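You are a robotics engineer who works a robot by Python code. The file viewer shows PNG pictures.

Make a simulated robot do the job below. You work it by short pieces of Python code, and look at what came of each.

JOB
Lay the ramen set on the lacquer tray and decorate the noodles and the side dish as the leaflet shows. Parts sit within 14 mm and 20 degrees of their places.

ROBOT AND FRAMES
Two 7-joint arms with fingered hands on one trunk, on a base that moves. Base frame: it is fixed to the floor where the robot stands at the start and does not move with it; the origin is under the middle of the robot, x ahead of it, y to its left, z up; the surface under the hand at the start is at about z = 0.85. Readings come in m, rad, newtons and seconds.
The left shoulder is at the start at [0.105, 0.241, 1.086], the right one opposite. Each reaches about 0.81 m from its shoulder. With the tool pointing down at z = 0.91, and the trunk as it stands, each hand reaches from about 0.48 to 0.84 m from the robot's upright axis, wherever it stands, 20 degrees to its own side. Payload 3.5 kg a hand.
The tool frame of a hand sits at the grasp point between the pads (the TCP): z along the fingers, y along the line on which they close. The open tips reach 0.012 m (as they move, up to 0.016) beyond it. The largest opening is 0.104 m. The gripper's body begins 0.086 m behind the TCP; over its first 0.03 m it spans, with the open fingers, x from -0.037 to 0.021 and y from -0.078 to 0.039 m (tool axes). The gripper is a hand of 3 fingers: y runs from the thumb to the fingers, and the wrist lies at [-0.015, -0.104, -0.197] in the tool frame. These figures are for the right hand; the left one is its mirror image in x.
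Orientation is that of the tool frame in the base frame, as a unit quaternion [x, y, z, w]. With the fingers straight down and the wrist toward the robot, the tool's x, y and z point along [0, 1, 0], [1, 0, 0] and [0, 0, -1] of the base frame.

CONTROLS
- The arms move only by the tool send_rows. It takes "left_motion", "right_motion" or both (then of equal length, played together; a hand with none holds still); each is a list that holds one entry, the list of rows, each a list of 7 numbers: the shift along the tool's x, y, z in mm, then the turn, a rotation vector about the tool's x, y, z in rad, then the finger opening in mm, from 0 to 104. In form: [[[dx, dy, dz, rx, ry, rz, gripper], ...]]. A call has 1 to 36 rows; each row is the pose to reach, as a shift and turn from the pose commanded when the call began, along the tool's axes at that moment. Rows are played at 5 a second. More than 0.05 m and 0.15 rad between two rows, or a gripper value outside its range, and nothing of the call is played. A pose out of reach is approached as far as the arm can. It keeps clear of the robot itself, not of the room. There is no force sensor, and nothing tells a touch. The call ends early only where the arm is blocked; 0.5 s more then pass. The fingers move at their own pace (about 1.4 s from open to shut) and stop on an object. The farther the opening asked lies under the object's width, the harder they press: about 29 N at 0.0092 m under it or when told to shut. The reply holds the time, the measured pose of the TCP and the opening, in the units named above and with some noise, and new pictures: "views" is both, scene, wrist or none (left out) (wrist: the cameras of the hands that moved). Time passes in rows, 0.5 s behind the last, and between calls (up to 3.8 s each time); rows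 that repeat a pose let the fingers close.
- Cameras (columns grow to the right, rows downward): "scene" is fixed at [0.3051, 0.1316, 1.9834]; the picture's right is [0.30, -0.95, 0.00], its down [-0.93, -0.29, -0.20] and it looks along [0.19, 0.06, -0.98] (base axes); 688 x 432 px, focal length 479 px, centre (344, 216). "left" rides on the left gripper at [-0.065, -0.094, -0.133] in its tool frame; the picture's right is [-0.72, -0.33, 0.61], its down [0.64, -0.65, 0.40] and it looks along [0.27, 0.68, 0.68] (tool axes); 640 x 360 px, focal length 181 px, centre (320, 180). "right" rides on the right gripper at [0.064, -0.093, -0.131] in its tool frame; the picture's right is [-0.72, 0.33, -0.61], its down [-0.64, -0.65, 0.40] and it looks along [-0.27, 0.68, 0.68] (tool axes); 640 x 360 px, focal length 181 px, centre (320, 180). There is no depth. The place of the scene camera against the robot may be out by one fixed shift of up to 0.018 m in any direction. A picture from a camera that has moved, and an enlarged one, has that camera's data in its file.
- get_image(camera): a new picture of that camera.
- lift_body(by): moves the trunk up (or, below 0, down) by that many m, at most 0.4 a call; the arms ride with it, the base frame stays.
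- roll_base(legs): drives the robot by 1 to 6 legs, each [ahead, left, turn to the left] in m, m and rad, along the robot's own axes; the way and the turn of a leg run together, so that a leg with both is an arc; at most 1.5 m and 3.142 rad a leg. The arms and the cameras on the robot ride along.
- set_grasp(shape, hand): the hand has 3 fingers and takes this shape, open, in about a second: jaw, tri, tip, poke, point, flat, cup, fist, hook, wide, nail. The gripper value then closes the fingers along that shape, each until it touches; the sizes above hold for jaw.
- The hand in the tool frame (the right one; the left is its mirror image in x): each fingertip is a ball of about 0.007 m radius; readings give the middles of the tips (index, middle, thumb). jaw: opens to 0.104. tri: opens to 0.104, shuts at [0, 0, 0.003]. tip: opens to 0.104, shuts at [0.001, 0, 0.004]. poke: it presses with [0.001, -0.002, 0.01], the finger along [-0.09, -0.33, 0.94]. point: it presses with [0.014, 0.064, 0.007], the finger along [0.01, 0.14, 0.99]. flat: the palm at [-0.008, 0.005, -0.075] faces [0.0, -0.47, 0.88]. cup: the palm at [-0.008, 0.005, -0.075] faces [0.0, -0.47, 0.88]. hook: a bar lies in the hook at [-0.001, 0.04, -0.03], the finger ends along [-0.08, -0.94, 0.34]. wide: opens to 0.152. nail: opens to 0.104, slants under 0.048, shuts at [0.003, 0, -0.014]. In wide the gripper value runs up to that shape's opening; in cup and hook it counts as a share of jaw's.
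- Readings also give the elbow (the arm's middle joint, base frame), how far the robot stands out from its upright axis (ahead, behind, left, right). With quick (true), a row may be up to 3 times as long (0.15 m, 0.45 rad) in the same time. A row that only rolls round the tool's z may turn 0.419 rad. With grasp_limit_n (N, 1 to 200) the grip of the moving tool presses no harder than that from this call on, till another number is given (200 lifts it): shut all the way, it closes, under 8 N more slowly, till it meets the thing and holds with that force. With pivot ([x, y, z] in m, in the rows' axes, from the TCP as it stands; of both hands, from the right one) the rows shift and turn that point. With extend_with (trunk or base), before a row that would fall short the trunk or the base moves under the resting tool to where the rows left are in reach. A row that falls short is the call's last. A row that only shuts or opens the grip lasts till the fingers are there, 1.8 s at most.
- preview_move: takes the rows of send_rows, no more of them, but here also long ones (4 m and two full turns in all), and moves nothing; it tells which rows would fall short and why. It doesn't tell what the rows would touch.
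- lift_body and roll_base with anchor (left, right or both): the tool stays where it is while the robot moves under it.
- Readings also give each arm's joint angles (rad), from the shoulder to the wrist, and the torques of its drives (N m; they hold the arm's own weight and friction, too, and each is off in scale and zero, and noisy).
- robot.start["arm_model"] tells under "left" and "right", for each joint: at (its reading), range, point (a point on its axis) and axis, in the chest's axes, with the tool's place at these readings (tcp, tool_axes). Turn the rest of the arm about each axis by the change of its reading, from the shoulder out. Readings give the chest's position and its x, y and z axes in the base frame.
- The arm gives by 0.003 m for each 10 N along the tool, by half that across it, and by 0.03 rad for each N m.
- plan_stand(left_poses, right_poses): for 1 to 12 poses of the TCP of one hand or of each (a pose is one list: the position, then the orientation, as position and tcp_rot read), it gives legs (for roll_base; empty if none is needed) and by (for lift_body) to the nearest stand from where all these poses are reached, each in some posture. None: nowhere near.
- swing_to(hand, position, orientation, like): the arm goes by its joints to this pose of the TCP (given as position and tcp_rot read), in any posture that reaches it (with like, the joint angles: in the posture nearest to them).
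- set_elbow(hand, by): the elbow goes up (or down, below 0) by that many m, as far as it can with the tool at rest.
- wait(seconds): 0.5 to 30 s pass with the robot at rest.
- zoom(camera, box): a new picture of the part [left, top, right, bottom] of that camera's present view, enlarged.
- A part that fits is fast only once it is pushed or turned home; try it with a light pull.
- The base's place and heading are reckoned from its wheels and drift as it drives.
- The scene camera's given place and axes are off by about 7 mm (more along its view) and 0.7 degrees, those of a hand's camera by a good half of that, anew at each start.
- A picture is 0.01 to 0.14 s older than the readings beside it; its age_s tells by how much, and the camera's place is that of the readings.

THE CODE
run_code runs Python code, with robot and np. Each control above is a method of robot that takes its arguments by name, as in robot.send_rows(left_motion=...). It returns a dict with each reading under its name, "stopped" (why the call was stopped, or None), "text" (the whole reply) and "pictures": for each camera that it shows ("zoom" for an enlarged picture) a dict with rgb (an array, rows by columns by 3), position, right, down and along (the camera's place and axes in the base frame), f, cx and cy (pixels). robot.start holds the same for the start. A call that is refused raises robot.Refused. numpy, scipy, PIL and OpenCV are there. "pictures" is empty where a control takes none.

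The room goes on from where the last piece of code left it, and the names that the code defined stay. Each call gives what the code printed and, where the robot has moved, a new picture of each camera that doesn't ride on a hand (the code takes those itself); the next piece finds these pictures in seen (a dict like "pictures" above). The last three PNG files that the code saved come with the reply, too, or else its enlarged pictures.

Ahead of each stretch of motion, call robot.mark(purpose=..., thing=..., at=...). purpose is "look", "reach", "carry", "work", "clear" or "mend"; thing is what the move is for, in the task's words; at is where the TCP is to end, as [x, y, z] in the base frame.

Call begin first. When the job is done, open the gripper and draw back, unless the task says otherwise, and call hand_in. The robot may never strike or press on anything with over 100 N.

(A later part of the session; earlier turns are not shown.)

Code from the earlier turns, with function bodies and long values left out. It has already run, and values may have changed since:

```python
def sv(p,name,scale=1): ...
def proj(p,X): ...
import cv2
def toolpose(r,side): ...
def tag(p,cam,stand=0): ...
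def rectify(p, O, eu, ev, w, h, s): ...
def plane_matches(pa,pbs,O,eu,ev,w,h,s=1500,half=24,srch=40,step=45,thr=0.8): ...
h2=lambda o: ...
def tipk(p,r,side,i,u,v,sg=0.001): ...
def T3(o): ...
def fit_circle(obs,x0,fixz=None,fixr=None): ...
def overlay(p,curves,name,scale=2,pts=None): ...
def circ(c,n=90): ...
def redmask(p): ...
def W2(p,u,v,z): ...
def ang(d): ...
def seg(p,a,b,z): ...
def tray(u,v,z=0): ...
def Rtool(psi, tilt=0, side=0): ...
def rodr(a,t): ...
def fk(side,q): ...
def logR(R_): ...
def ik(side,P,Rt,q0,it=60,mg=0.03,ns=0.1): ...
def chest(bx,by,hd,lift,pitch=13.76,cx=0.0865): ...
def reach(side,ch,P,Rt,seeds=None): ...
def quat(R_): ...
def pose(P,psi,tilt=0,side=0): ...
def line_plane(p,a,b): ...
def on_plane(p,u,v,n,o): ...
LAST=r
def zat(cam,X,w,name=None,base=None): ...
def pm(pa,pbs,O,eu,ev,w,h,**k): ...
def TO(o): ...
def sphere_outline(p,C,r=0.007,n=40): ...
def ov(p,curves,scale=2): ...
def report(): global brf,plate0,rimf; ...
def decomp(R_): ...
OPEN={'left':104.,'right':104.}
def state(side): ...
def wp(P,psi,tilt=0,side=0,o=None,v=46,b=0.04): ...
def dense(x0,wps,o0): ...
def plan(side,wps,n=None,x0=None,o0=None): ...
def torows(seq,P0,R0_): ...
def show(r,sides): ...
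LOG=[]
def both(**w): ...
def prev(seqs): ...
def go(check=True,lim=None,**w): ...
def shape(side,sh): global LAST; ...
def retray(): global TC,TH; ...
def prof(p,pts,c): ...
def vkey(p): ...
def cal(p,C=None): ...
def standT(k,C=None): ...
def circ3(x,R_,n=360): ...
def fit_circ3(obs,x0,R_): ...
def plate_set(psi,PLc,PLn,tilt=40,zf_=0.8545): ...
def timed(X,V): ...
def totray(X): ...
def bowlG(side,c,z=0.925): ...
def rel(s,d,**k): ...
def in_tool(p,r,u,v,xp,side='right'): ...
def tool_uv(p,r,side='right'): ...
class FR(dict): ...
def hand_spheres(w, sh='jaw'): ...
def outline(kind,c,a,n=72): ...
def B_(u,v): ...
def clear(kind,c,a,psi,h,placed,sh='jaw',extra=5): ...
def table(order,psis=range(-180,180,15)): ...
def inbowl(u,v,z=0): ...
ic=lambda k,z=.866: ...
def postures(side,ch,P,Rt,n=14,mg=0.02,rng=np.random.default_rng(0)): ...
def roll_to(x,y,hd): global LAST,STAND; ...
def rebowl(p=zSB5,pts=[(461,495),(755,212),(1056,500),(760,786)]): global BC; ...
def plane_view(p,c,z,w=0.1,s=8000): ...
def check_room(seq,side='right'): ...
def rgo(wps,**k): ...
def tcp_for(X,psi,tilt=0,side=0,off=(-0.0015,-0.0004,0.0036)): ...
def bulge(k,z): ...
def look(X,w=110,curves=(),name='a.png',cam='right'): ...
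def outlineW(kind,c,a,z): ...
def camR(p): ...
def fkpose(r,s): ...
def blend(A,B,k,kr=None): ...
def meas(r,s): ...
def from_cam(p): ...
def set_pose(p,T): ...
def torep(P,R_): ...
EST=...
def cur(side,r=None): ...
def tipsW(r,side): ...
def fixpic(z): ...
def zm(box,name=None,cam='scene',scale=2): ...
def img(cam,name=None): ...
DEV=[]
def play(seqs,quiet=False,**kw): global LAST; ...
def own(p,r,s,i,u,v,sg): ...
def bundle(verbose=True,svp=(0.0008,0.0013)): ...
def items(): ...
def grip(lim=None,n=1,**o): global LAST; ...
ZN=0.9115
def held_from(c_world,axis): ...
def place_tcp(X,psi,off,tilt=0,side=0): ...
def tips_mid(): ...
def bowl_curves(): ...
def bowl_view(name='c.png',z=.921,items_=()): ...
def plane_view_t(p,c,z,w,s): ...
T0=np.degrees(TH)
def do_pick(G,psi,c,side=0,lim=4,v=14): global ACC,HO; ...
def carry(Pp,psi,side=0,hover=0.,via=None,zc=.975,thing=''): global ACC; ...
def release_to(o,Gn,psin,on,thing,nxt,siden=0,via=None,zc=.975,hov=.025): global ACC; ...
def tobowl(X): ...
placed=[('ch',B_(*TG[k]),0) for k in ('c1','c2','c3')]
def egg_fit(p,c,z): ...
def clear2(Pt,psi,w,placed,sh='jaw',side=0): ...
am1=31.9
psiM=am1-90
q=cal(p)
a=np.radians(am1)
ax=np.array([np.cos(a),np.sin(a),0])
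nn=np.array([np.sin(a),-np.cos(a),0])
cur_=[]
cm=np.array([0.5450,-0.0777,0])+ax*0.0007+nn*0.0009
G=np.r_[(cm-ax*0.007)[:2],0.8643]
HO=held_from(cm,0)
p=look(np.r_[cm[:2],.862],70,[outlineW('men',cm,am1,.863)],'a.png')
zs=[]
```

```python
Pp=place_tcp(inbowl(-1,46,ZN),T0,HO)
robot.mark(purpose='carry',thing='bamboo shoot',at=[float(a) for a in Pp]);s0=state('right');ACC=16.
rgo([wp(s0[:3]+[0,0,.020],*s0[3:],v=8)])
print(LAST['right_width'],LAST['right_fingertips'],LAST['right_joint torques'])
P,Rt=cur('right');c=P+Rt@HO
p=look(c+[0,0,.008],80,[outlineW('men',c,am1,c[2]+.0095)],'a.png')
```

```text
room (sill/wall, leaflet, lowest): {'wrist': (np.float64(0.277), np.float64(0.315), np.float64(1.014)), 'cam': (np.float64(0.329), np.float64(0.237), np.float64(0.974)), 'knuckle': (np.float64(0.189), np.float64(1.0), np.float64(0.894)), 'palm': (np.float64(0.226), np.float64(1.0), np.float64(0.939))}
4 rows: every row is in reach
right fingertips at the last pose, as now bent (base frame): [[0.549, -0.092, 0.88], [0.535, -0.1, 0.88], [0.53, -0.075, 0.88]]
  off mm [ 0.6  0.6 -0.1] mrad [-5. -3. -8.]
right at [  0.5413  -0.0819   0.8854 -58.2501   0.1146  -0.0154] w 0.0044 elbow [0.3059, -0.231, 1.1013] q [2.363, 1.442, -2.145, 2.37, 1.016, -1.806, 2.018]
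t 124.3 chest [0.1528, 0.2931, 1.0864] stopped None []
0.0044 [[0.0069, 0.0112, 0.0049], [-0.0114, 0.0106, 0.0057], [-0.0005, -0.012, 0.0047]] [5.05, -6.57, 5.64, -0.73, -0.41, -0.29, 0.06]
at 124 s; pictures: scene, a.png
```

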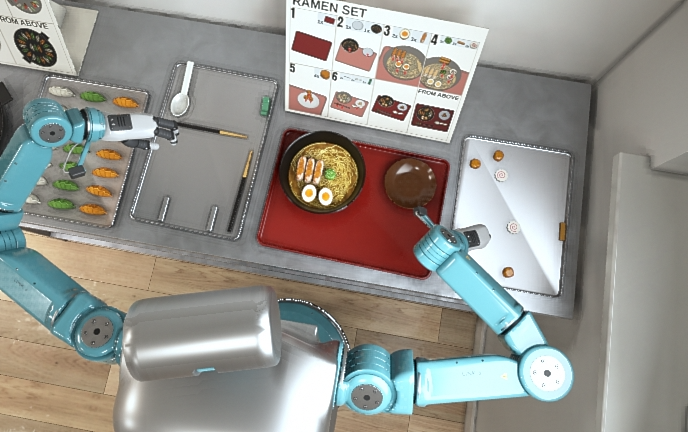

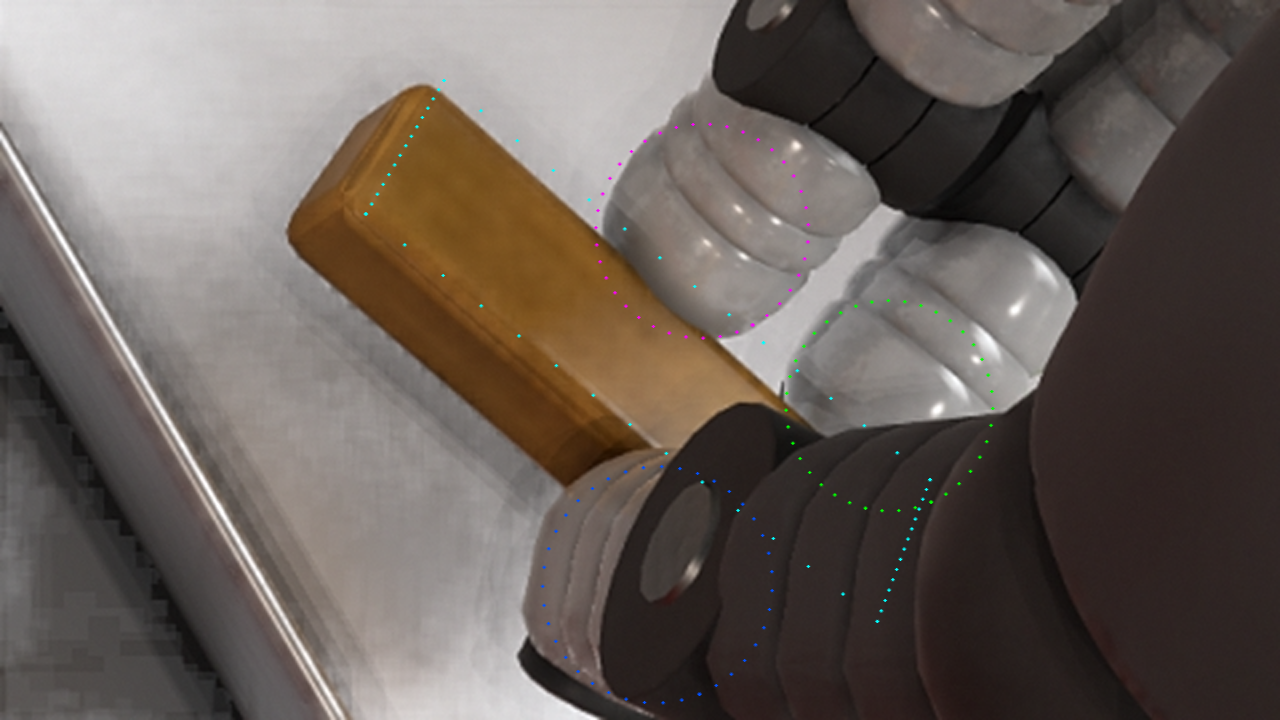

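```python
box=[int(x) for x in (lambda u,v:[u-40,v-22,u+40,v+23])(*proj(cal(img('right')),c+[0,0,.008]))]
pa=zm(box,None,'right')
s0=state('right');rgo([wp(s0[:3]+[0.004,0,.022],*s0[3:],v=14)])
print(LAST['right_width'],LAST['right_fingertips'])
pb=zm(box,None,'right')
sv(np.vstack([pa['rgb'],pb['rgb']]),'a.png',2)
e=lambda p:cv2.Canny(cv2.GaussianBlur(p['rgb'],(5,5),1.2),30,80)
im=pb['rgb'].copy();im[e(pa)>0]=(0,255,255);sv(im,'b.png',2)
```

```text
room (sill/wall, leaflet, lowest): {'wrist': (np.float64(0.277), np.float64(0.324), np.float64(1.034)), 'cam': (np.float64(0.329), np.float64(0.246), np.float64(0.995)), 'knuckle': (np.float64(0.182), np.float64(1.0), np.float64(0.916)), 'palm': (np.float64(0.226), np.float64(1.0), np.float64(0.96))}
3 rows: every row is in reach
right fingertips at the last pose, as now bent (base frame): [[0.554, -0.091, 0.901], [0.538, -0.1, 0.901], [0.536, -0.075, 0.902]]
  off mm [1.1 1.6 0. ] mrad [-4. -1. -4.]
right at [  0.5455  -0.0814   0.9072 -58.3677   0.2188  -0.0495] w 0.0044 elbow [0.3071, -0.2309, 1.1077] q [2.396, 1.428, -2.094, 2.351, 1.072, -1.845, 1.981]
t 125.2 chest [0.1529, 0.2931, 1.0864] stopped None []
0.0044 [[0.0069, 0.0112, 0.0049], [-0.0114, 0.0106, 0.0057], [-0.0005, -0.012, 0.0047]]
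at 125 s; pictures: scene, a.png, b.png
```

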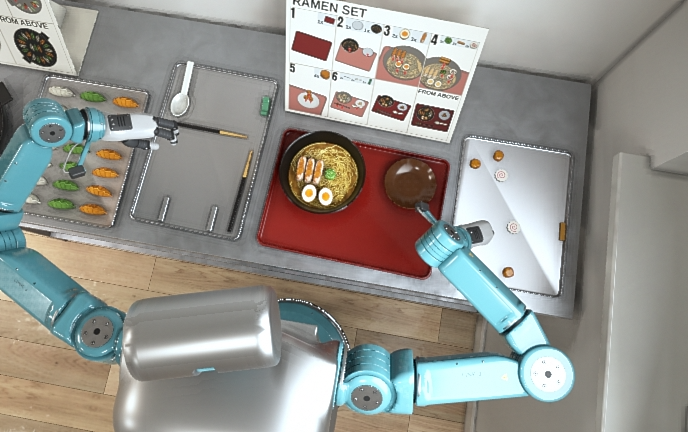

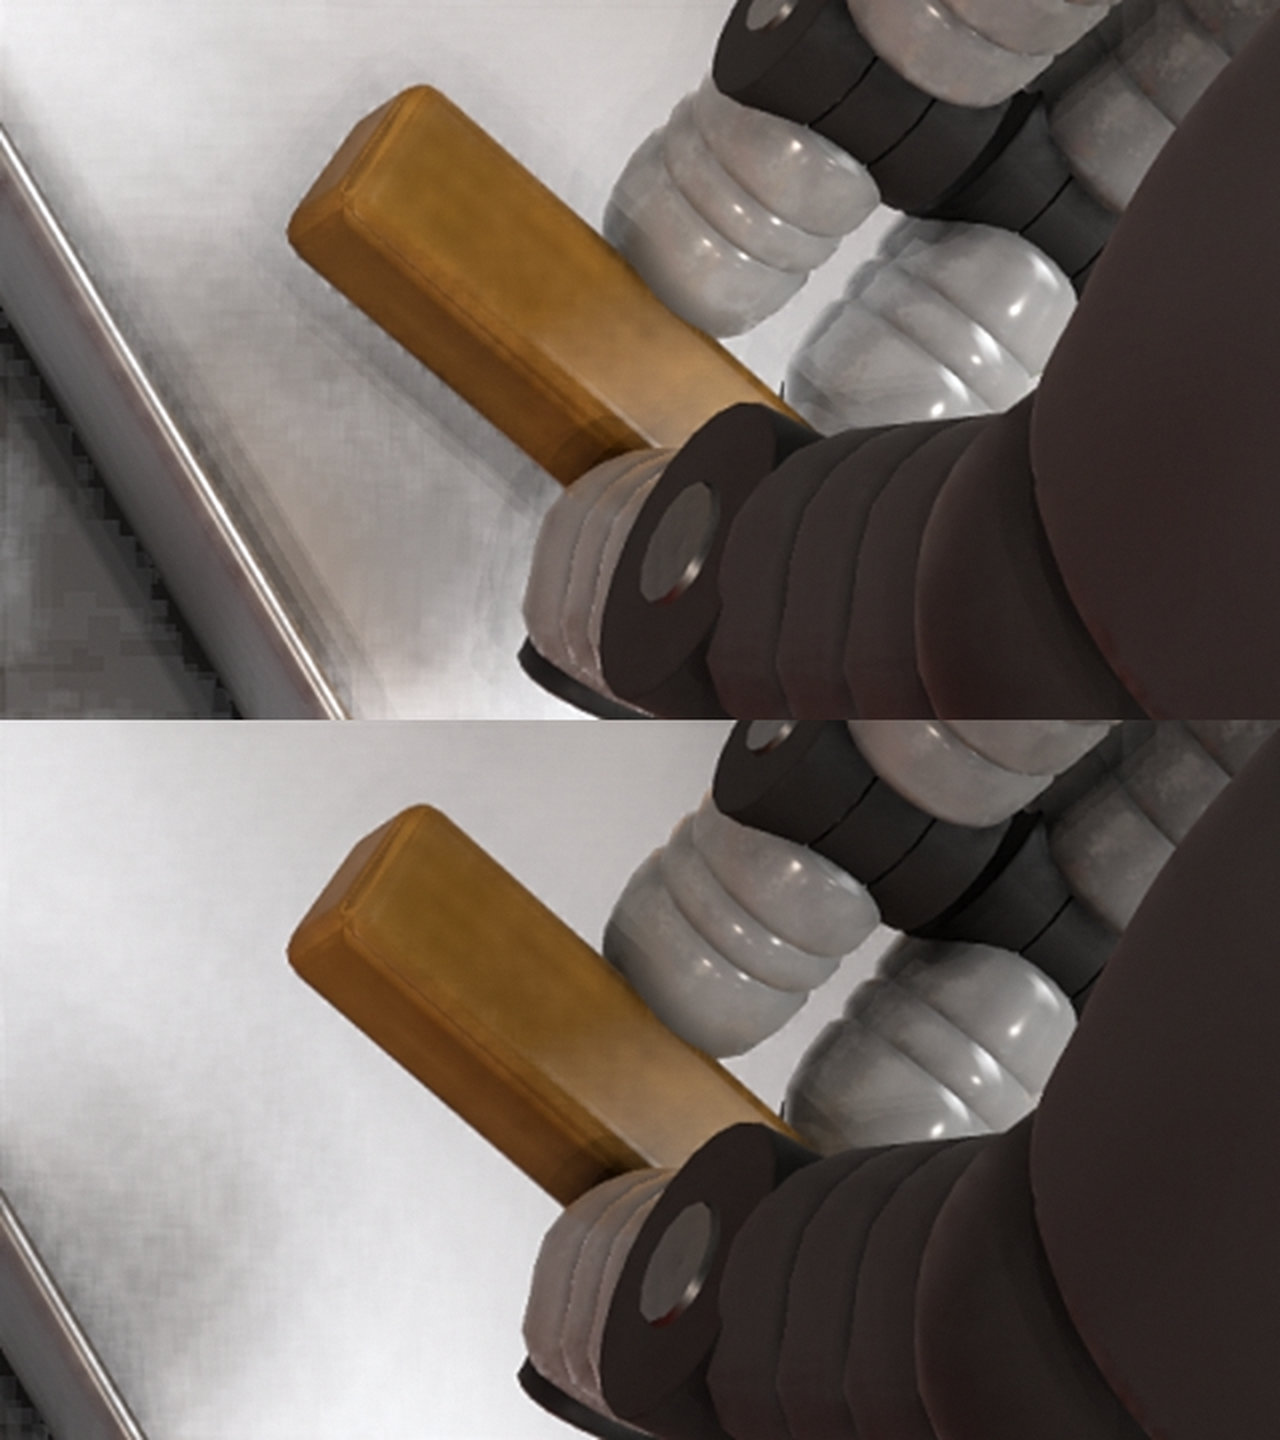

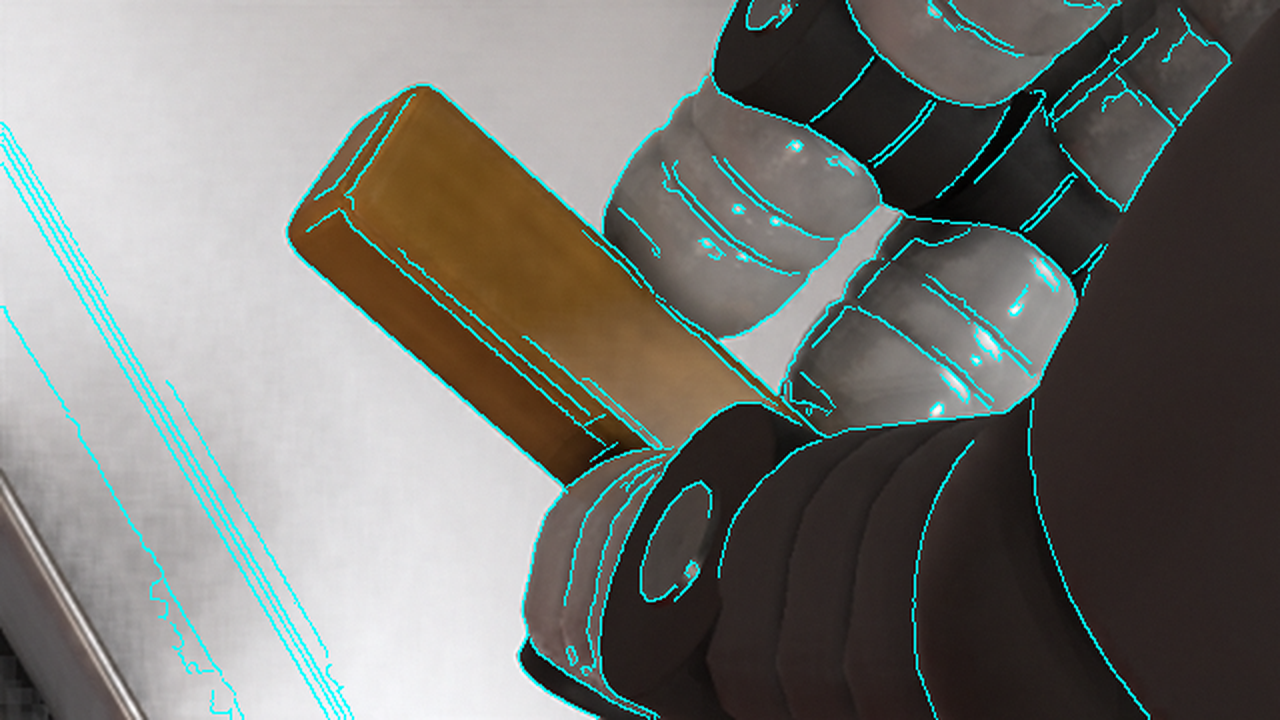

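```python
P,Rt=cur('right');zt=P[2]-0.0032
A1,A2=W2(pb,435,91,zt),W2(pb,800,420,zt);d=A1-A2;ah=np.degrees(np.arctan2(d[1],d[0]));s0=state('right');print('axis',ah,'rel',ah-s0[3]-90)
E1,E2=W2(pb,418,88,zt),W2(pb,345,200,zt);ec=(E1+E2)/2-d/np.linalg.norm(d)*0.021;print(Rt.T@(ec-P))
HO=Rt.T@(ec-P);HO[2]=0.0125
psiP=T0-(ah-s0[3]-90)
Pp=place_tcp(inbowl(-1,46.3,ZN),psiP,HO);print(psiP,Pp,clear2(Pp,psiP,16,placed))
robot.mark(purpose='carry',thing='bamboo shoot',at=[float(a) for a in Pp]);ACC=16.
rgo([wp([0.575,-0.04,.965],-52,0,0,b=.05),wp([0.615,0.10,.98],-25,0,0,b=.1),wp([Pp[0],Pp[1],.975],psiP,0,0,b=.025),wp(Pp+[0,0,.009],psiP,0,0,v=20)])
print(LAST['right_width'],LAST['right_fingertips'])
X=inbowl(-1,46.3,ZN+.01)
p=look(X,130,[outlineW('men',X,T0+90,ZN),outlineW('men',inbowl(-1,63,0),T0+90,ZN)],'a.png')
```

```text
axis 28.518927461013647 rel -3.108298791820431
[ 0.0082 -0.0018  0.0032]
7.8950968254669736 [0.6403 0.2692 0.924 ] [ 7.2 45.3 25.2  6.  52.7 46.3  7.9]
room (sill/wall, leaflet, lowest): {'wrist': (np.float64(0.282), np.float64(0.27), np.float64(1.056)), 'cam': (np.float64(0.333), np.float64(0.252), np.float64(1.017)), 'knuckle': (np.float64(0.185), np.float64(0.1), np.float64(0.938)), 'palm': (np.float64(0.23), np.float64(0.177), np.float64(0.983))}
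13 rows: every row is in reach
right fingertips at the last pose, as now bent (base frame): [[0.648, 0.274, 0.927], [0.649, 0.256, 0.927], [0.626, 0.264, 0.928]]
  off mm [-1.1  1.5 -0.7] mrad [ 4. -1. -0.]
right at [0.6399 0.2698 0.9327 7.8949 0.0347 0.0931] w 0.0045 elbow [0.4785, -0.034, 1.1785] q [2.232, 0.522, -1.871, 1.93, 1.215, -1.26, 1.497]
t 128.5 chest [0.1564, 0.2934, 1.0788] stopped None []
0.0045 [[0.0069, 0.0112, 0.0049], [-0.0114, 0.0106, 0.0057], [0.0, -0.0126, 0.0032]]
at 128 s; pictures: scene, a.png
```

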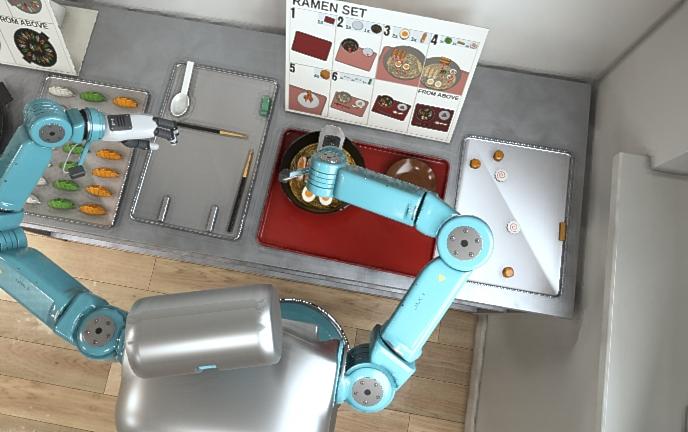

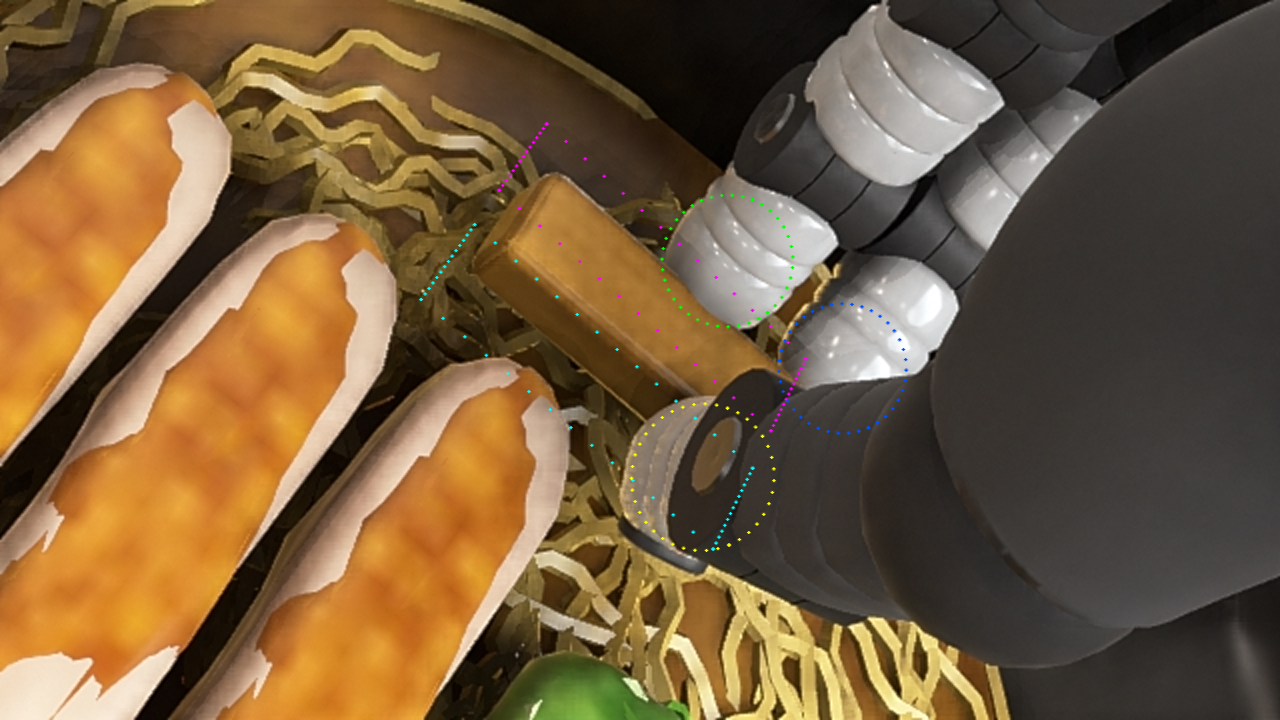

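```python
ACC=16.;play(both(right=[wp(Pp,psiP,0,0,v=7)]));print(LAST['right_width'],LAST['right_joint torques'])
cm=np.array([0.6386,-0.309,0]);am2=9.3
G=tcp_for([cm[0],cm[1]+.001,.8625],am2,0,-25,off=(0.001,0,0.0036));print(G)
Hv=G+np.array([0,0.012,.04])
s0=state('right');robot.mark(purpose='clear',thing='bamboo shoot',at=[float(a) for a in s0[:3]+[0,0,.05]]);grip(right=16)
pz=look(X,130,[outlineW('men',X,T0+90,ZN+.0095)],'a.png')
robot.mark(purpose='reach',thing='second bamboo shoot',at=[float(a) for a in G]);ACC=20.
w=[wp([s0[0],s0[1],.978],*s0[3:],v=20,b=.018),wp([0.635,-0.02,.975],8,0,-12,o=60,b=.1),wp(Hv+[0,.02,.035],am2,0,-25,o=104,b=.03),wp(Hv,am2,0,-25,v=25)]
sq=both(right=w);check_room(sq['right']);print(prev(sq))
```

```text
off mm [1.3 0.6 0.3] mrad [-4.  5. -0.]
right at [ 0.6408  0.2695  0.9241  7.8886 -0.1345 -0.0798] w 0.0045 elbow [0.4799, -0.0346, 1.173] q [2.218, 0.515, -1.878, 1.922, 1.206, -1.26, 1.496]
t 129.3 chest [0.1566, 0.2935, 1.0788] stopped None []
0.0045 [9.15, -0.43, 4.83, -1.54, -0.09, -0.1, 0.04]
[ 0.6385 -0.3074  0.8662]
right w 0.0196 tips [[0.0061, 0.0146, 0.0027], [-0.011, 0.0151, 0.0034], [0.0005, -0.0156, 0.0032]] off [0.1 0.6 0.5] t 130.9
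room (sill/wall, leaflet, lowest): {'wrist': (np.float64(0.03), np.float64(0.27), np.float64(1.038)), 'cam': (np.float64(0.102), np.float64(0.259), np.float64(0.968)), 'knuckle': (np.float64(0.038), np.float64(0.1), np.float64(0.926)), 'palm': (np.float64(0.014), np.float64(0.178), np.float64(0.969))}
17 rows: every row is in reach
right fingertips at the last pose, as now bent (base frame): [[0.65, -0.293, 0.9], [0.652, -0.308, 0.908], [0.62, -0.304, 0.903]]
True
at 131 s; pictures: scene, a.png
```

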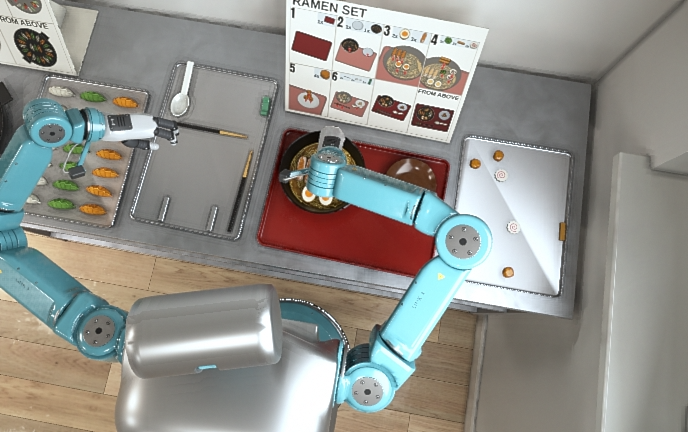

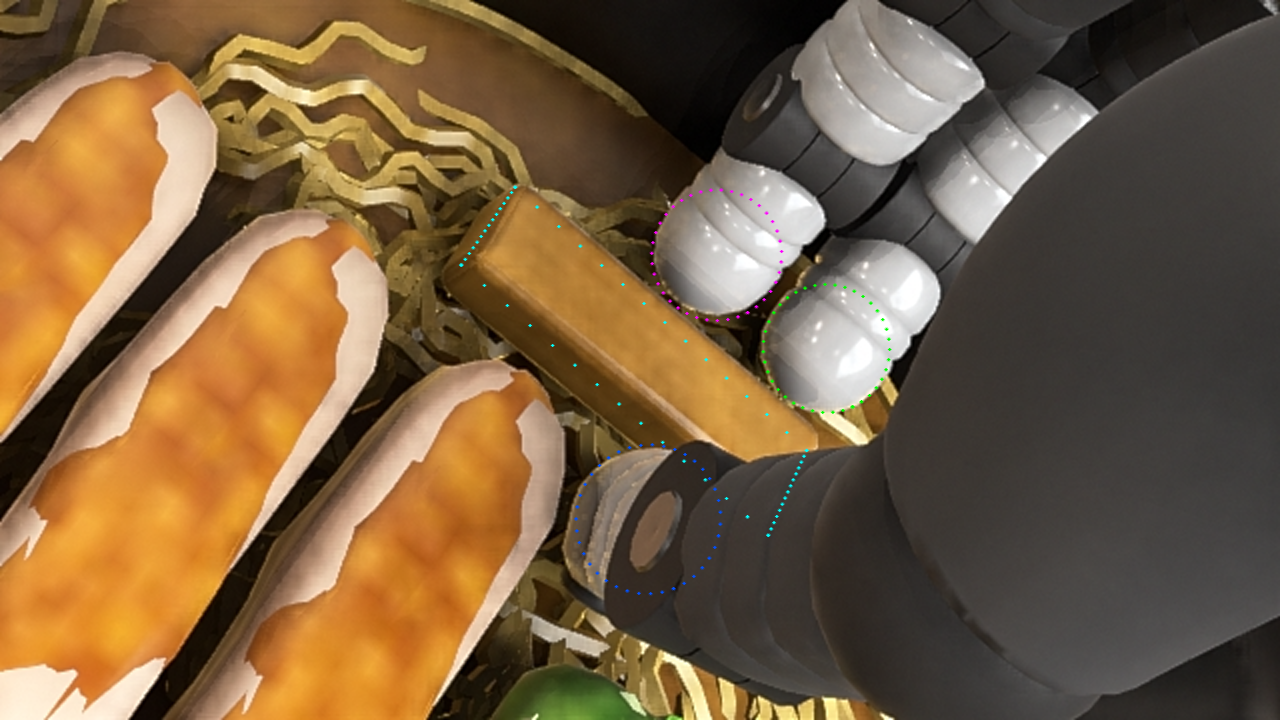

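```python
placed.append(('men',B_(-0.5,47.8),92))
for sd in (-20,-25,-30):
    Pt=tcp_for(inbowl(-1,63.4,ZN+.008),T0+90,0,sd,off=(0.001,0,0.0036));print(sd,[clear2(Pt,T0+90,w_,placed,'tip',sd) for w_ in (43,50)])
play(sq)
shape('right','tip');print(LAST['text'][:900])
p=look(np.r_[cm[:2],.862],130,[outlineW('men',cm,am2,.863)],'a.png')
```

```text
-20 [array([ 4.9, 19.8, 16.8, 24.6, 73.4, 76.4, 38.7,  5.1]), array([ 3.5, 18.8, 17.2, 26.1, 73.8, 76.6, 39.3,  7.5])]
-25 [array([ 4.9, 17.9, 14.9, 23.1, 70.2, 72.2, 36.4,  4.8]), array([ 3.6, 17.1, 15.4, 24.7, 70.5, 72.5, 37.1,  7.2])]
-30 [array([ 5. , 15.8, 13. , 21.7, 67. , 68.1, 34. ,  4.5]), array([ 3.6, 14.9, 13.4, 23.1, 67.3, 68.3, 34.6,  6.9])]
  off mm [ 1.2 -1.2 -1.2] mrad [ 2. -1.  1.]
right at [  0.639   -0.2959   0.9057   9.3236   0.0394 -24.9608] w 0.0952 elbow [0.2412, -0.2425, 1.0633] q [2.236, 1.689, -1.885, 1.635, 1.175, -0.988, -0.131]
t 134.7 chest [0.1551, 0.2925, 1.0806] stopped None []
tip 0.093 [[0.001, 0.0536, 0.0042], [-0.0106, -0.0034, -0.0429], [0.0007, -0.0586, 0.0008]]
time_s: 135.7
left_position: [0.5357, 0.607, 1.0101]
left_tcp_rot: [0.953, 0.285, 0.03, 0.1]
left_width: 0.0274
left_shape: jaw
left_fingertips: [[-0.0055, 0.0211, 0.0041], [0.0111, 0.0214, 0.0039], [0.0006, -0.0223, 0.0029]]
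left_joint angles: [1.655, 1.223, -1.007, 1.827, 2.037, -1.227, -0.515]
left_joint torques: [9.43, 1.44, 5.76, -0.44, 0.41, 0.59, 0.02]
left_elbow: [0.2299, 0.8204, 1.0692]
right_position: [0.6363, -0.3004, 0.9059]
right_tcp_rot: [0.633, 0.743, -0.139, 0.165]
right_width: 0.093
right_shape: tip
right_fingertips: [[0.001, 0.0536, 0.0042], [-0.0106, -0.0034, -0.0429], [0.0007, -0.0586, 0.0008]]
right_joint angles: [2.236, 1.691, -1.885, 1.639, 1.173, -0.99, -0.127]
right_joint torques: [3.95, -6.81, 7.31, -0.03, -0.15, 0.48, 0.11]
right_elbow: [0.2412, -0.2425, 1.0633]
trunk travel left (down, up): [-0.175, 0.579]
robot x, y, heading: [0.0682, 0.2817, 0.133]
stands ou
at 136 s; pictures: scene, a.png
```

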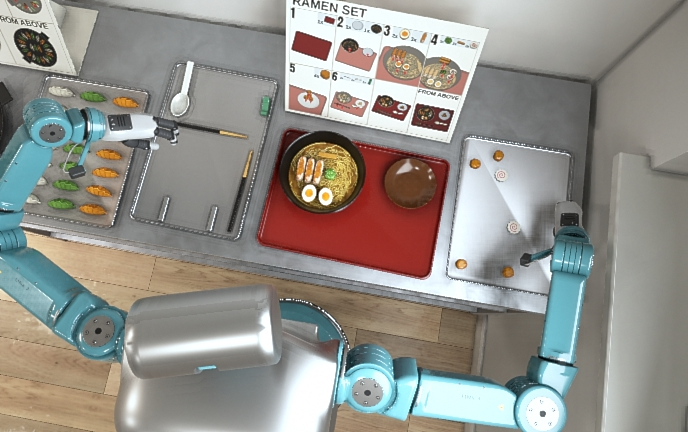

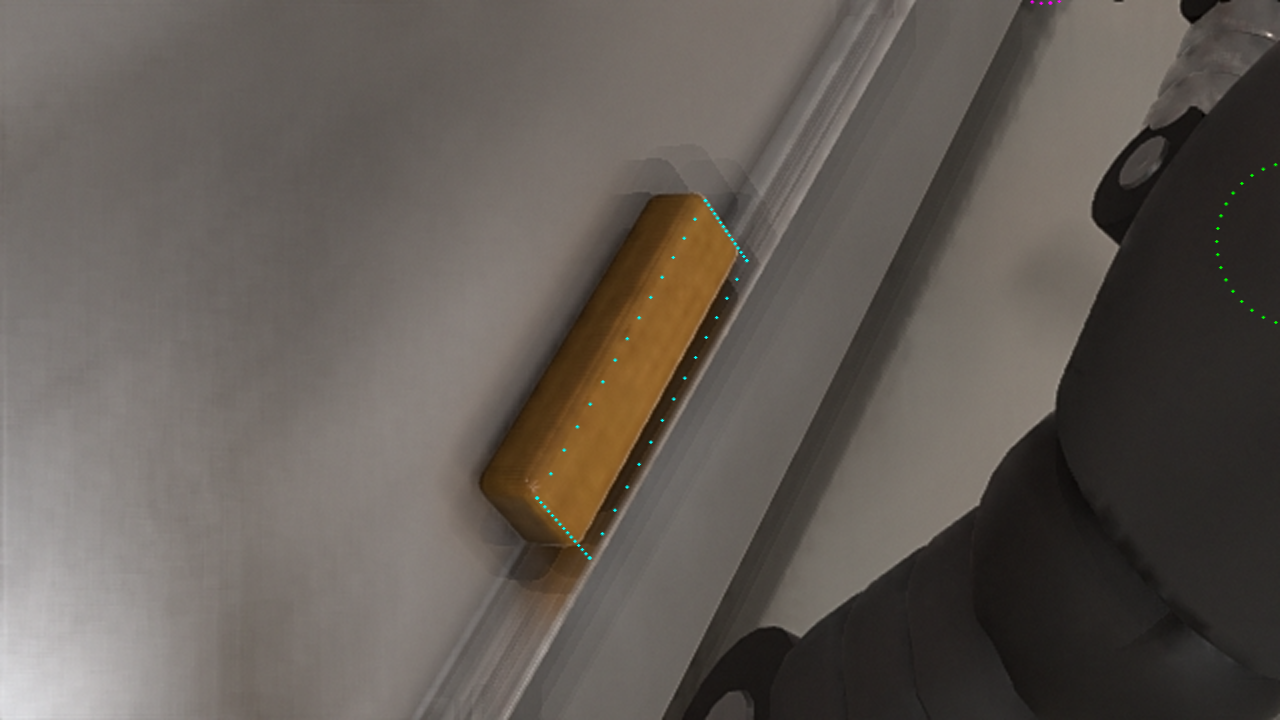

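```python
zt=.8622
pts=[W2(p,u,v,zt) for u,v in [(697,195),(740,255),(582,545),(528,487)]];print(np.round(pts,4))
print('bottom',np.round([W2(p,u,v,.8542) for u,v in [(482,482),(652,198)]],4))
print('rim',np.round([W2(p,u,v,.861) for u,v in [(905,10),(520,680),(745,290)]],4))
print('foot',np.round([W2(p,u,v,.8535) for u,v in [(835,10),(425,690)]],4))
c_=np.mean(pts,0);d=(pts[0]+pts[1]-pts[2]-pts[3])/2;print(c_,np.degrees(np.arctan2(d[1],d[0])),np.linalg.norm(d))
```

```text
[[ 0.6585 -0.2991  0.8622]
 [ 0.6606 -0.3103  0.8622]
 [ 0.6192 -0.3166  0.8622]
 [ 0.6171 -0.3056  0.8622]]
bottom [[ 0.618  -0.3064  0.8542]
 [ 0.6592 -0.2998  0.8542]]
rim [[ 0.7154 -0.309   0.861 ]
 [ 0.6051 -0.3215  0.861 ]
 [ 0.6598 -0.3154  0.861 ]]
foot [[ 0.7094 -0.3043  0.8535]
 [ 0.6001 -0.318   0.8535]]
[ 0.6388 -0.3079  0.8622] 8.8306044939692 0.04195018371443084
at 136 s; pictures: none, as the robot has not moved
```

```python
cm=np.array([0.6388,-0.3079,0]);am2=8.8;psiM=8.2
lf=np.array([-np.sin(np.radians(am2)),np.cos(np.radians(am2)),0])
G=tcp_for(np.r_[(cm+lf*.0017)[:2],.8612],psiM,0,-25,off=(0.001,-0.0005,0.004));print(G)
robot.mark(purpose='reach',thing='second bamboo shoot',at=[float(a) for a in G]);ACC=16.
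play(both(right=[wp(G+[0,0.001,.022],psiM,0,-25,o=52,v=7,b=.003),wp(G+[0,0,.012],psiM,0,-25,v=7)]))
print(LAST['right_fingertips'],tipsW(LAST,'right'),LAST['right_joint torques'])
p=look(np.r_[cm[:2],.866],130,[outlineW('men',cm,am2,.8622)],'a.png')
```

```text
[ 0.6389 -0.3054  0.8652]
  off mm [ 0.   0.7 -0.1] mrad [ 3.  3. -2.]
right at [  0.6389  -0.3051   0.8772   8.1653  -0.0584 -24.9229] w 0.053 elbow [0.2431, -0.2427, 1.0633] q [2.18, 1.688, -1.929, 1.607, 1.152, -0.895, -0.091]
t 137.5 chest [0.155, 0.2925, 1.0806] stopped None []
[[0.0001, 0.0331, 0.0043], [-0.0101, -0.004, -0.0467], [-0.0003, -0.0337, 0.0024]] [[ 0.6719 -0.3021  0.8733]
 [ 0.6335 -0.2953  0.9238]
 [ 0.6057 -0.3112  0.8752]] [3.67, -6.2, 7.24, -0.2, -0.08, 0.51, 0.06]
at 138 s; pictures: scene, a.png
```

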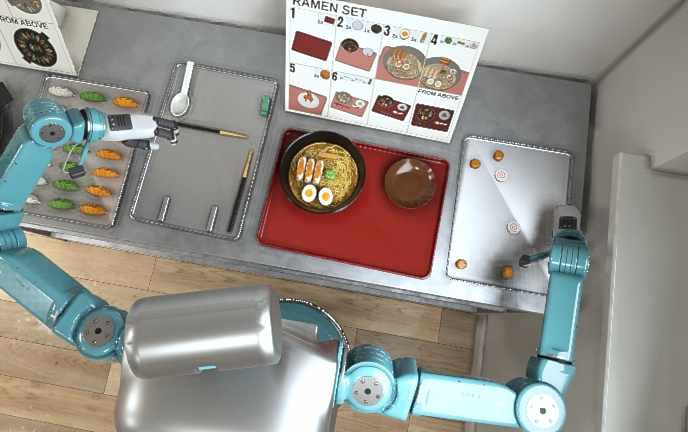

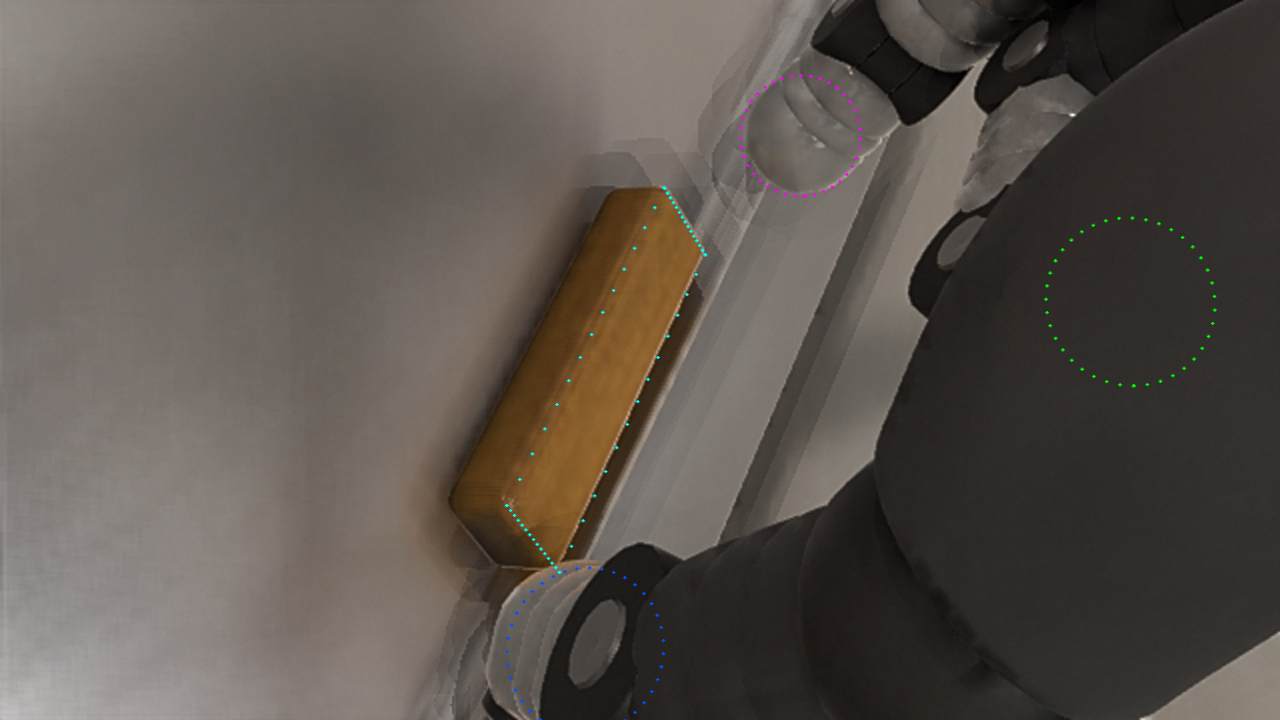

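```python
G2=G+[0,0,-.0003]
play(both(right=[wp(G2,psiM,1.3,-25,v=7)]));print(LAST['right_joint torques'])
grip(right=0,lim=4,n=2);print(LAST['right_joint torques'],tipsW(LAST,'right'))
HO=held_from(cm,0);print(HO)
p=look(np.r_[cm[:2],.862],110,[outlineW('men',cm,am2,.8622)],'a.png')
```

```text
off mm [0.9 2.6 4.2] mrad [-7.  3.  1.]
right at [  0.6393  -0.3043   0.8666   8.2249   1.2014 -25.1531] w 0.0525 elbow [0.2404, -0.2429, 1.0618] q [2.159, 1.696, -1.944, 1.625, 1.119, -0.848, -0.054]
t 138.7 chest [0.1543, 0.2933, 1.0804] stopped None []
[1.58, -4.14, 3.87, -1.0, -0.01, -0.07, 0.21]
right w 0.0362 tips [[0.0002, 0.0191, 0.0038], [-0.0089, -0.0039, -0.0495], [-0.0022, -0.033, 0.003]] off [-1.   1.1  2.5] t 140.4
[1.74, -3.37, 3.82, -0.73, -0.1, 0.2, 0.13] [[ 0.6585 -0.303   0.8635]
 [ 0.6325 -0.2922  0.9151]
 [ 0.6071 -0.3123  0.8642]]
[ 0.0024 -0.0013  0.0133]
at 140 s; pictures: scene, a.png
```

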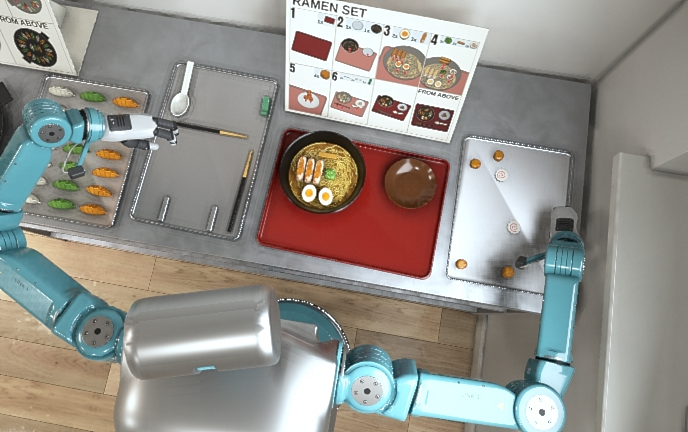

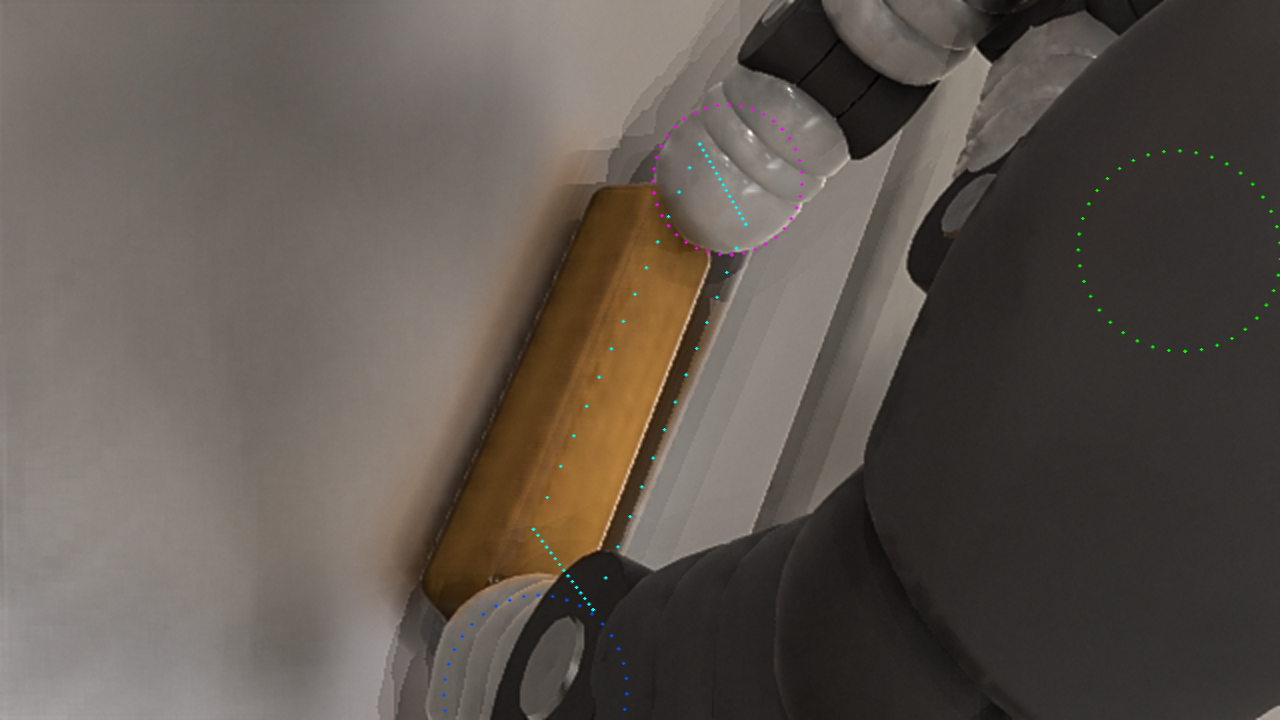

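```python
EST['right']=torep(G2,Rtool(psiM,1.3,-25))
G3=G2+lf*.008+[0,0,.003]
robot.mark(purpose='mend',thing='second bamboo shoot',at=[float(a) for a in G3]);ACC=16.
play(both(right=[wp(G2+lf*.002+[0,0,.003],psiM,1.3,-25,v=4,b=.001),wp(G3,psiM,1.3,-25,v=4)]))
print(LAST['right_joint torques'],LAST['right_fingertips'],tipsW(LAST,'right'))
p=look(np.r_[(cm+lf*.006)[:2],.862],110,[outlineW('men',cm+lf*.006,am2,.8622)],'a.png')
```

```text
off mm [ 0.7 -1.8  1.8] mrad [-5.  0. -0.]
right at [  0.638   -0.2982   0.8687   8.1948   1.2715 -25.1217] w 0.0344 elbow [0.2407, -0.2481, 1.0624] q [2.155, 1.705, -1.937, 1.653, 1.1, -0.855, -0.028]
t 141.4 chest [0.1543, 0.2912, 1.0815] stopped None []
[1.97, -5.9, 5.18, 0.6, 0.34, 0.19, 0.21] [[-0.0004, 0.0189, 0.003], [-0.0099, -0.0026, -0.0548], [-0.0013, -0.0291, 0.0039]] [[ 0.657  -0.2971  0.8666]
 [ 0.6322 -0.2846  0.9224]
 [ 0.6097 -0.3051  0.8651]]
at 141 s; pictures: scene, a.png
```

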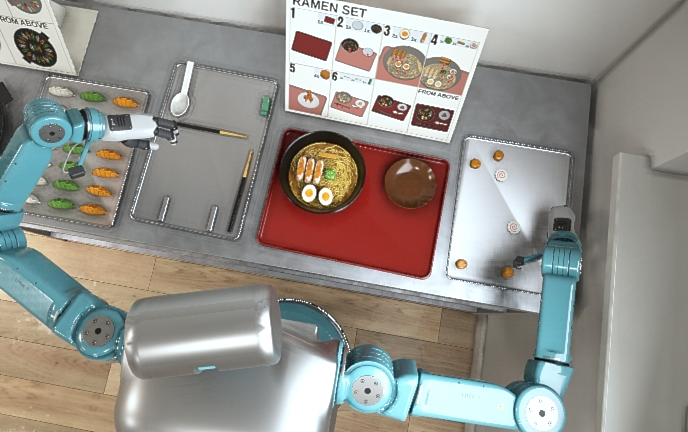

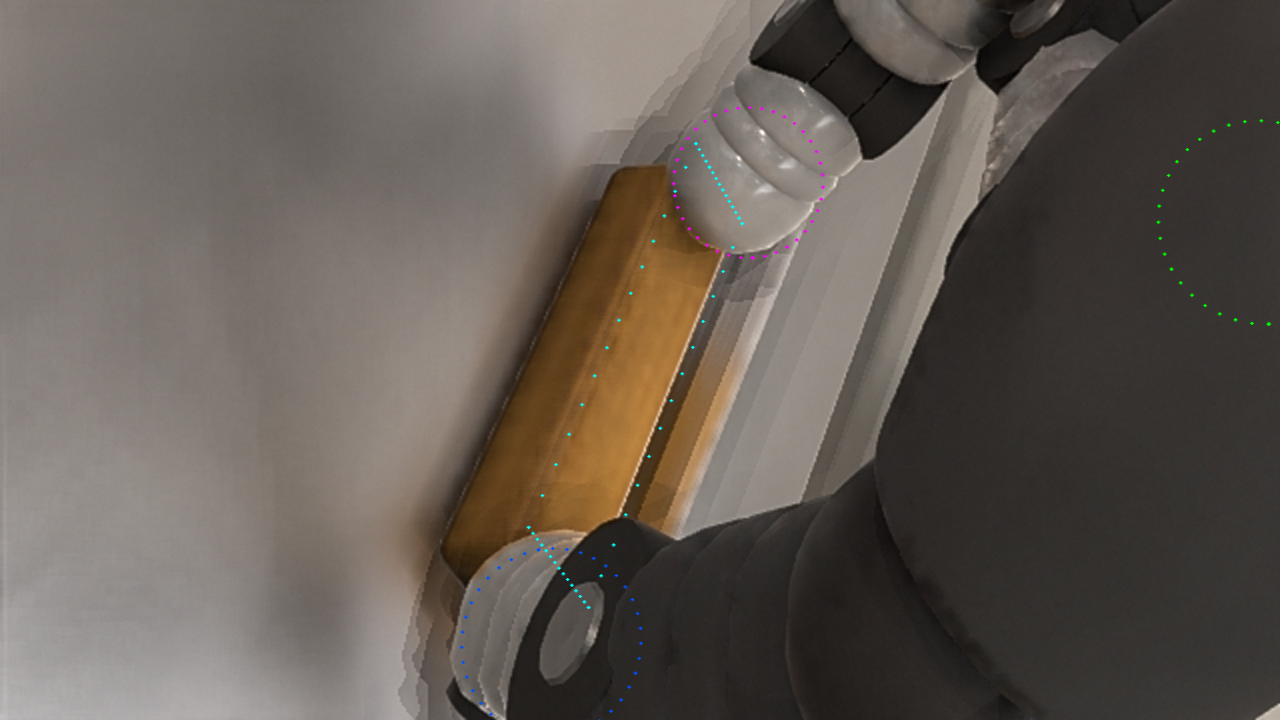

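```python
b1,b2=W2(p,441,548,.8542),W2(p,618,170,.8542);d=b2-b1;am2=np.degrees(np.arctan2(d[1],d[0]));lf=np.array([-d[1],d[0],0])/np.linalg.norm(d[:2])
cm=(b1+b2)/2-lf*.0052;cm[2]=0;print(b1,b2,cm,am2)
P,Rt=cur('right',LAST);Pe,_=cur('right');print('raw',P,'est',Pe)
EST['right']=torep(G3,Rtool(psiM,1.3,-25))
G=tcp_for(np.r_[(cm+lf*.001)[:2],.8615],psiM,1.0,-25,off=(0.0,-0.0005,0.0036));print(G,G3)
```

```text
[ 0.6142 -0.3003  0.8542] [ 0.6557 -0.294   0.8542] [ 0.6357 -0.3023  0.    ] 8.673865114345691
raw [ 0.6387 -0.2993  0.8698] est [ 0.6381 -0.2985  0.8687]
[ 0.6358 -0.2998  0.8648] [ 0.6377 -0.2975  0.8679]
at 141 s; pictures: none, as the robot has not moved
```

```python
G=G+[0,.0006,0]
robot.mark(purpose='mend',thing='second bamboo shoot',at=[float(a) for a in G])
grip(right=52)
play(both(right=[wp(G,psiM,1.0,-25,v=5)]));print(LAST['right_joint torques'],LAST['right_position'],LAST['right_fingertips'])
p=look(np.r_[cm[:2],.862],110,[outlineW('men',cm,am2,.8622)],'a.png')
```

```text
right w 0.0533 tips [[-0.0006, 0.0327, 0.0039], [-0.01, -0.0042, -0.0479], [-0.0008, -0.0343, 0.0032]] off [ 0.7 -0.5 -0.2] t 142.9
  off mm [0.8 0.7 1.8] mrad [-3. -4.  2.]
right at [  0.6361  -0.2989   0.8655   8.2561   1.0728 -25.0724] w 0.0532 elbow [0.237, -0.2443, 1.0626] q [2.152, 1.71, -1.941, 1.655, 1.101, -0.848, -0.031]
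t 143.6 chest [0.1544, 0.2914, 1.0815] stopped None []
[2.33, -3.77, 6.23, 0.0, -0.11, 0.07, 0.07] [0.633, -0.3019, 0.8662] [[-0.0006, 0.0327, 0.0039], [-0.0094, -0.0041, -0.047], [-0.0013, -0.0342, 0.002]]
at 144 s; pictures: scene, a.png
```

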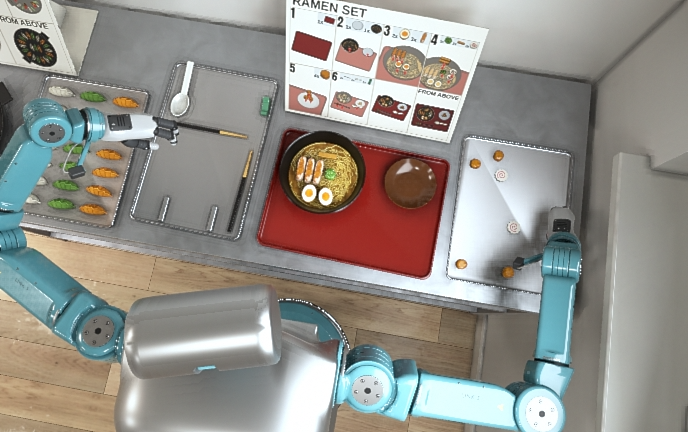

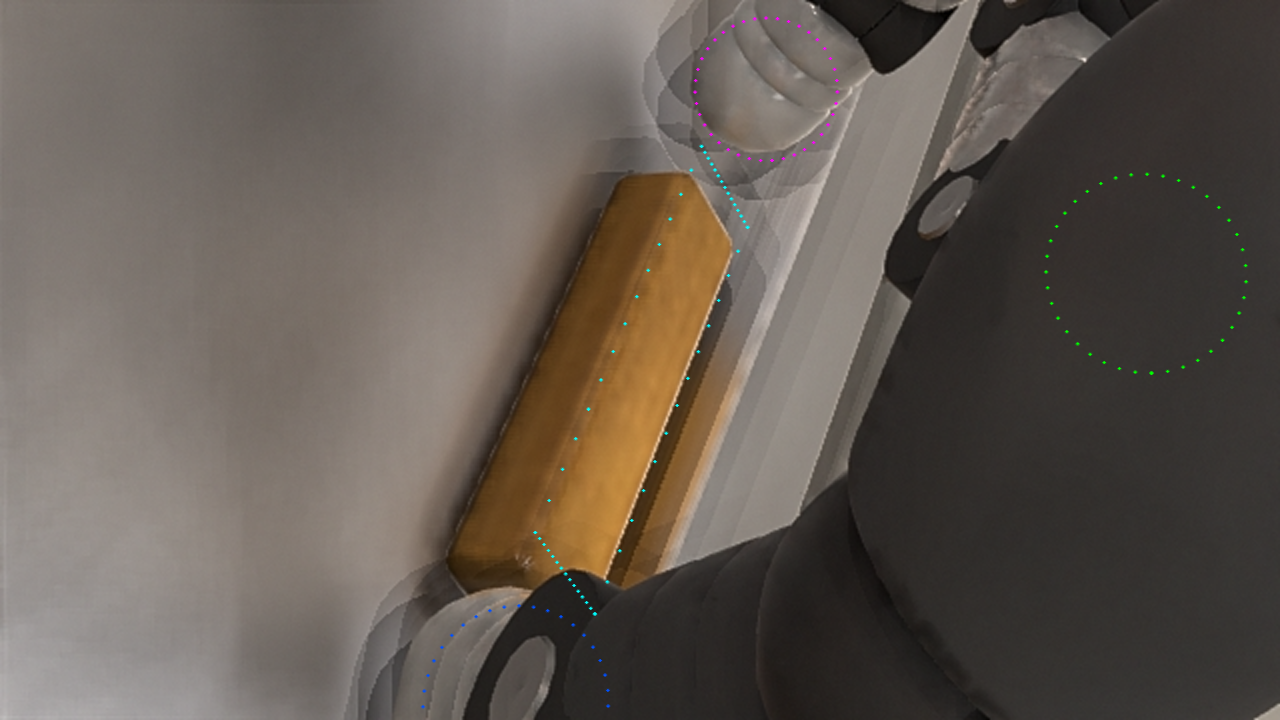

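```python
EST['right']=torep(G,Rtool(psiM,1.0,-25))
play(both(right=[wp(G+[0,0,.0005],psiM,1.0,-25,o=0,v=5)]),grasp_limit_n=4) if False else None
r=robot.send_rows(right_motion=[torows([(np.r_[G+[0,0,.0004],psiM,1.0,-25],0.)]*5,*cur('right'))],grasp_limit_n=4);LAST=r;LOG.append(r);OPEN['right']=0.
EST['right']=torep(G+[0,0,.0004],Rtool(psiM,1.0,-25))
print(LAST['right_width'],LAST['right_joint torques'],LAST['right_position'],LAST['right_fingertips'])
p=look(np.r_[cm[:2],.862],110,[outlineW('men',cm,am2,.8622)],'a.png')
```

```text
0.0381 [2.84, -4.7, 6.22, -0.08, -0.06, 0.4, 0.15] [0.6316, -0.3034, 0.8658] [[-0.0005, 0.0237, 0.0042], [-0.0093, -0.0028, -0.0544], [-0.0006, -0.0318, 0.0027]]
at 145 s; pictures: scene, a.png
```

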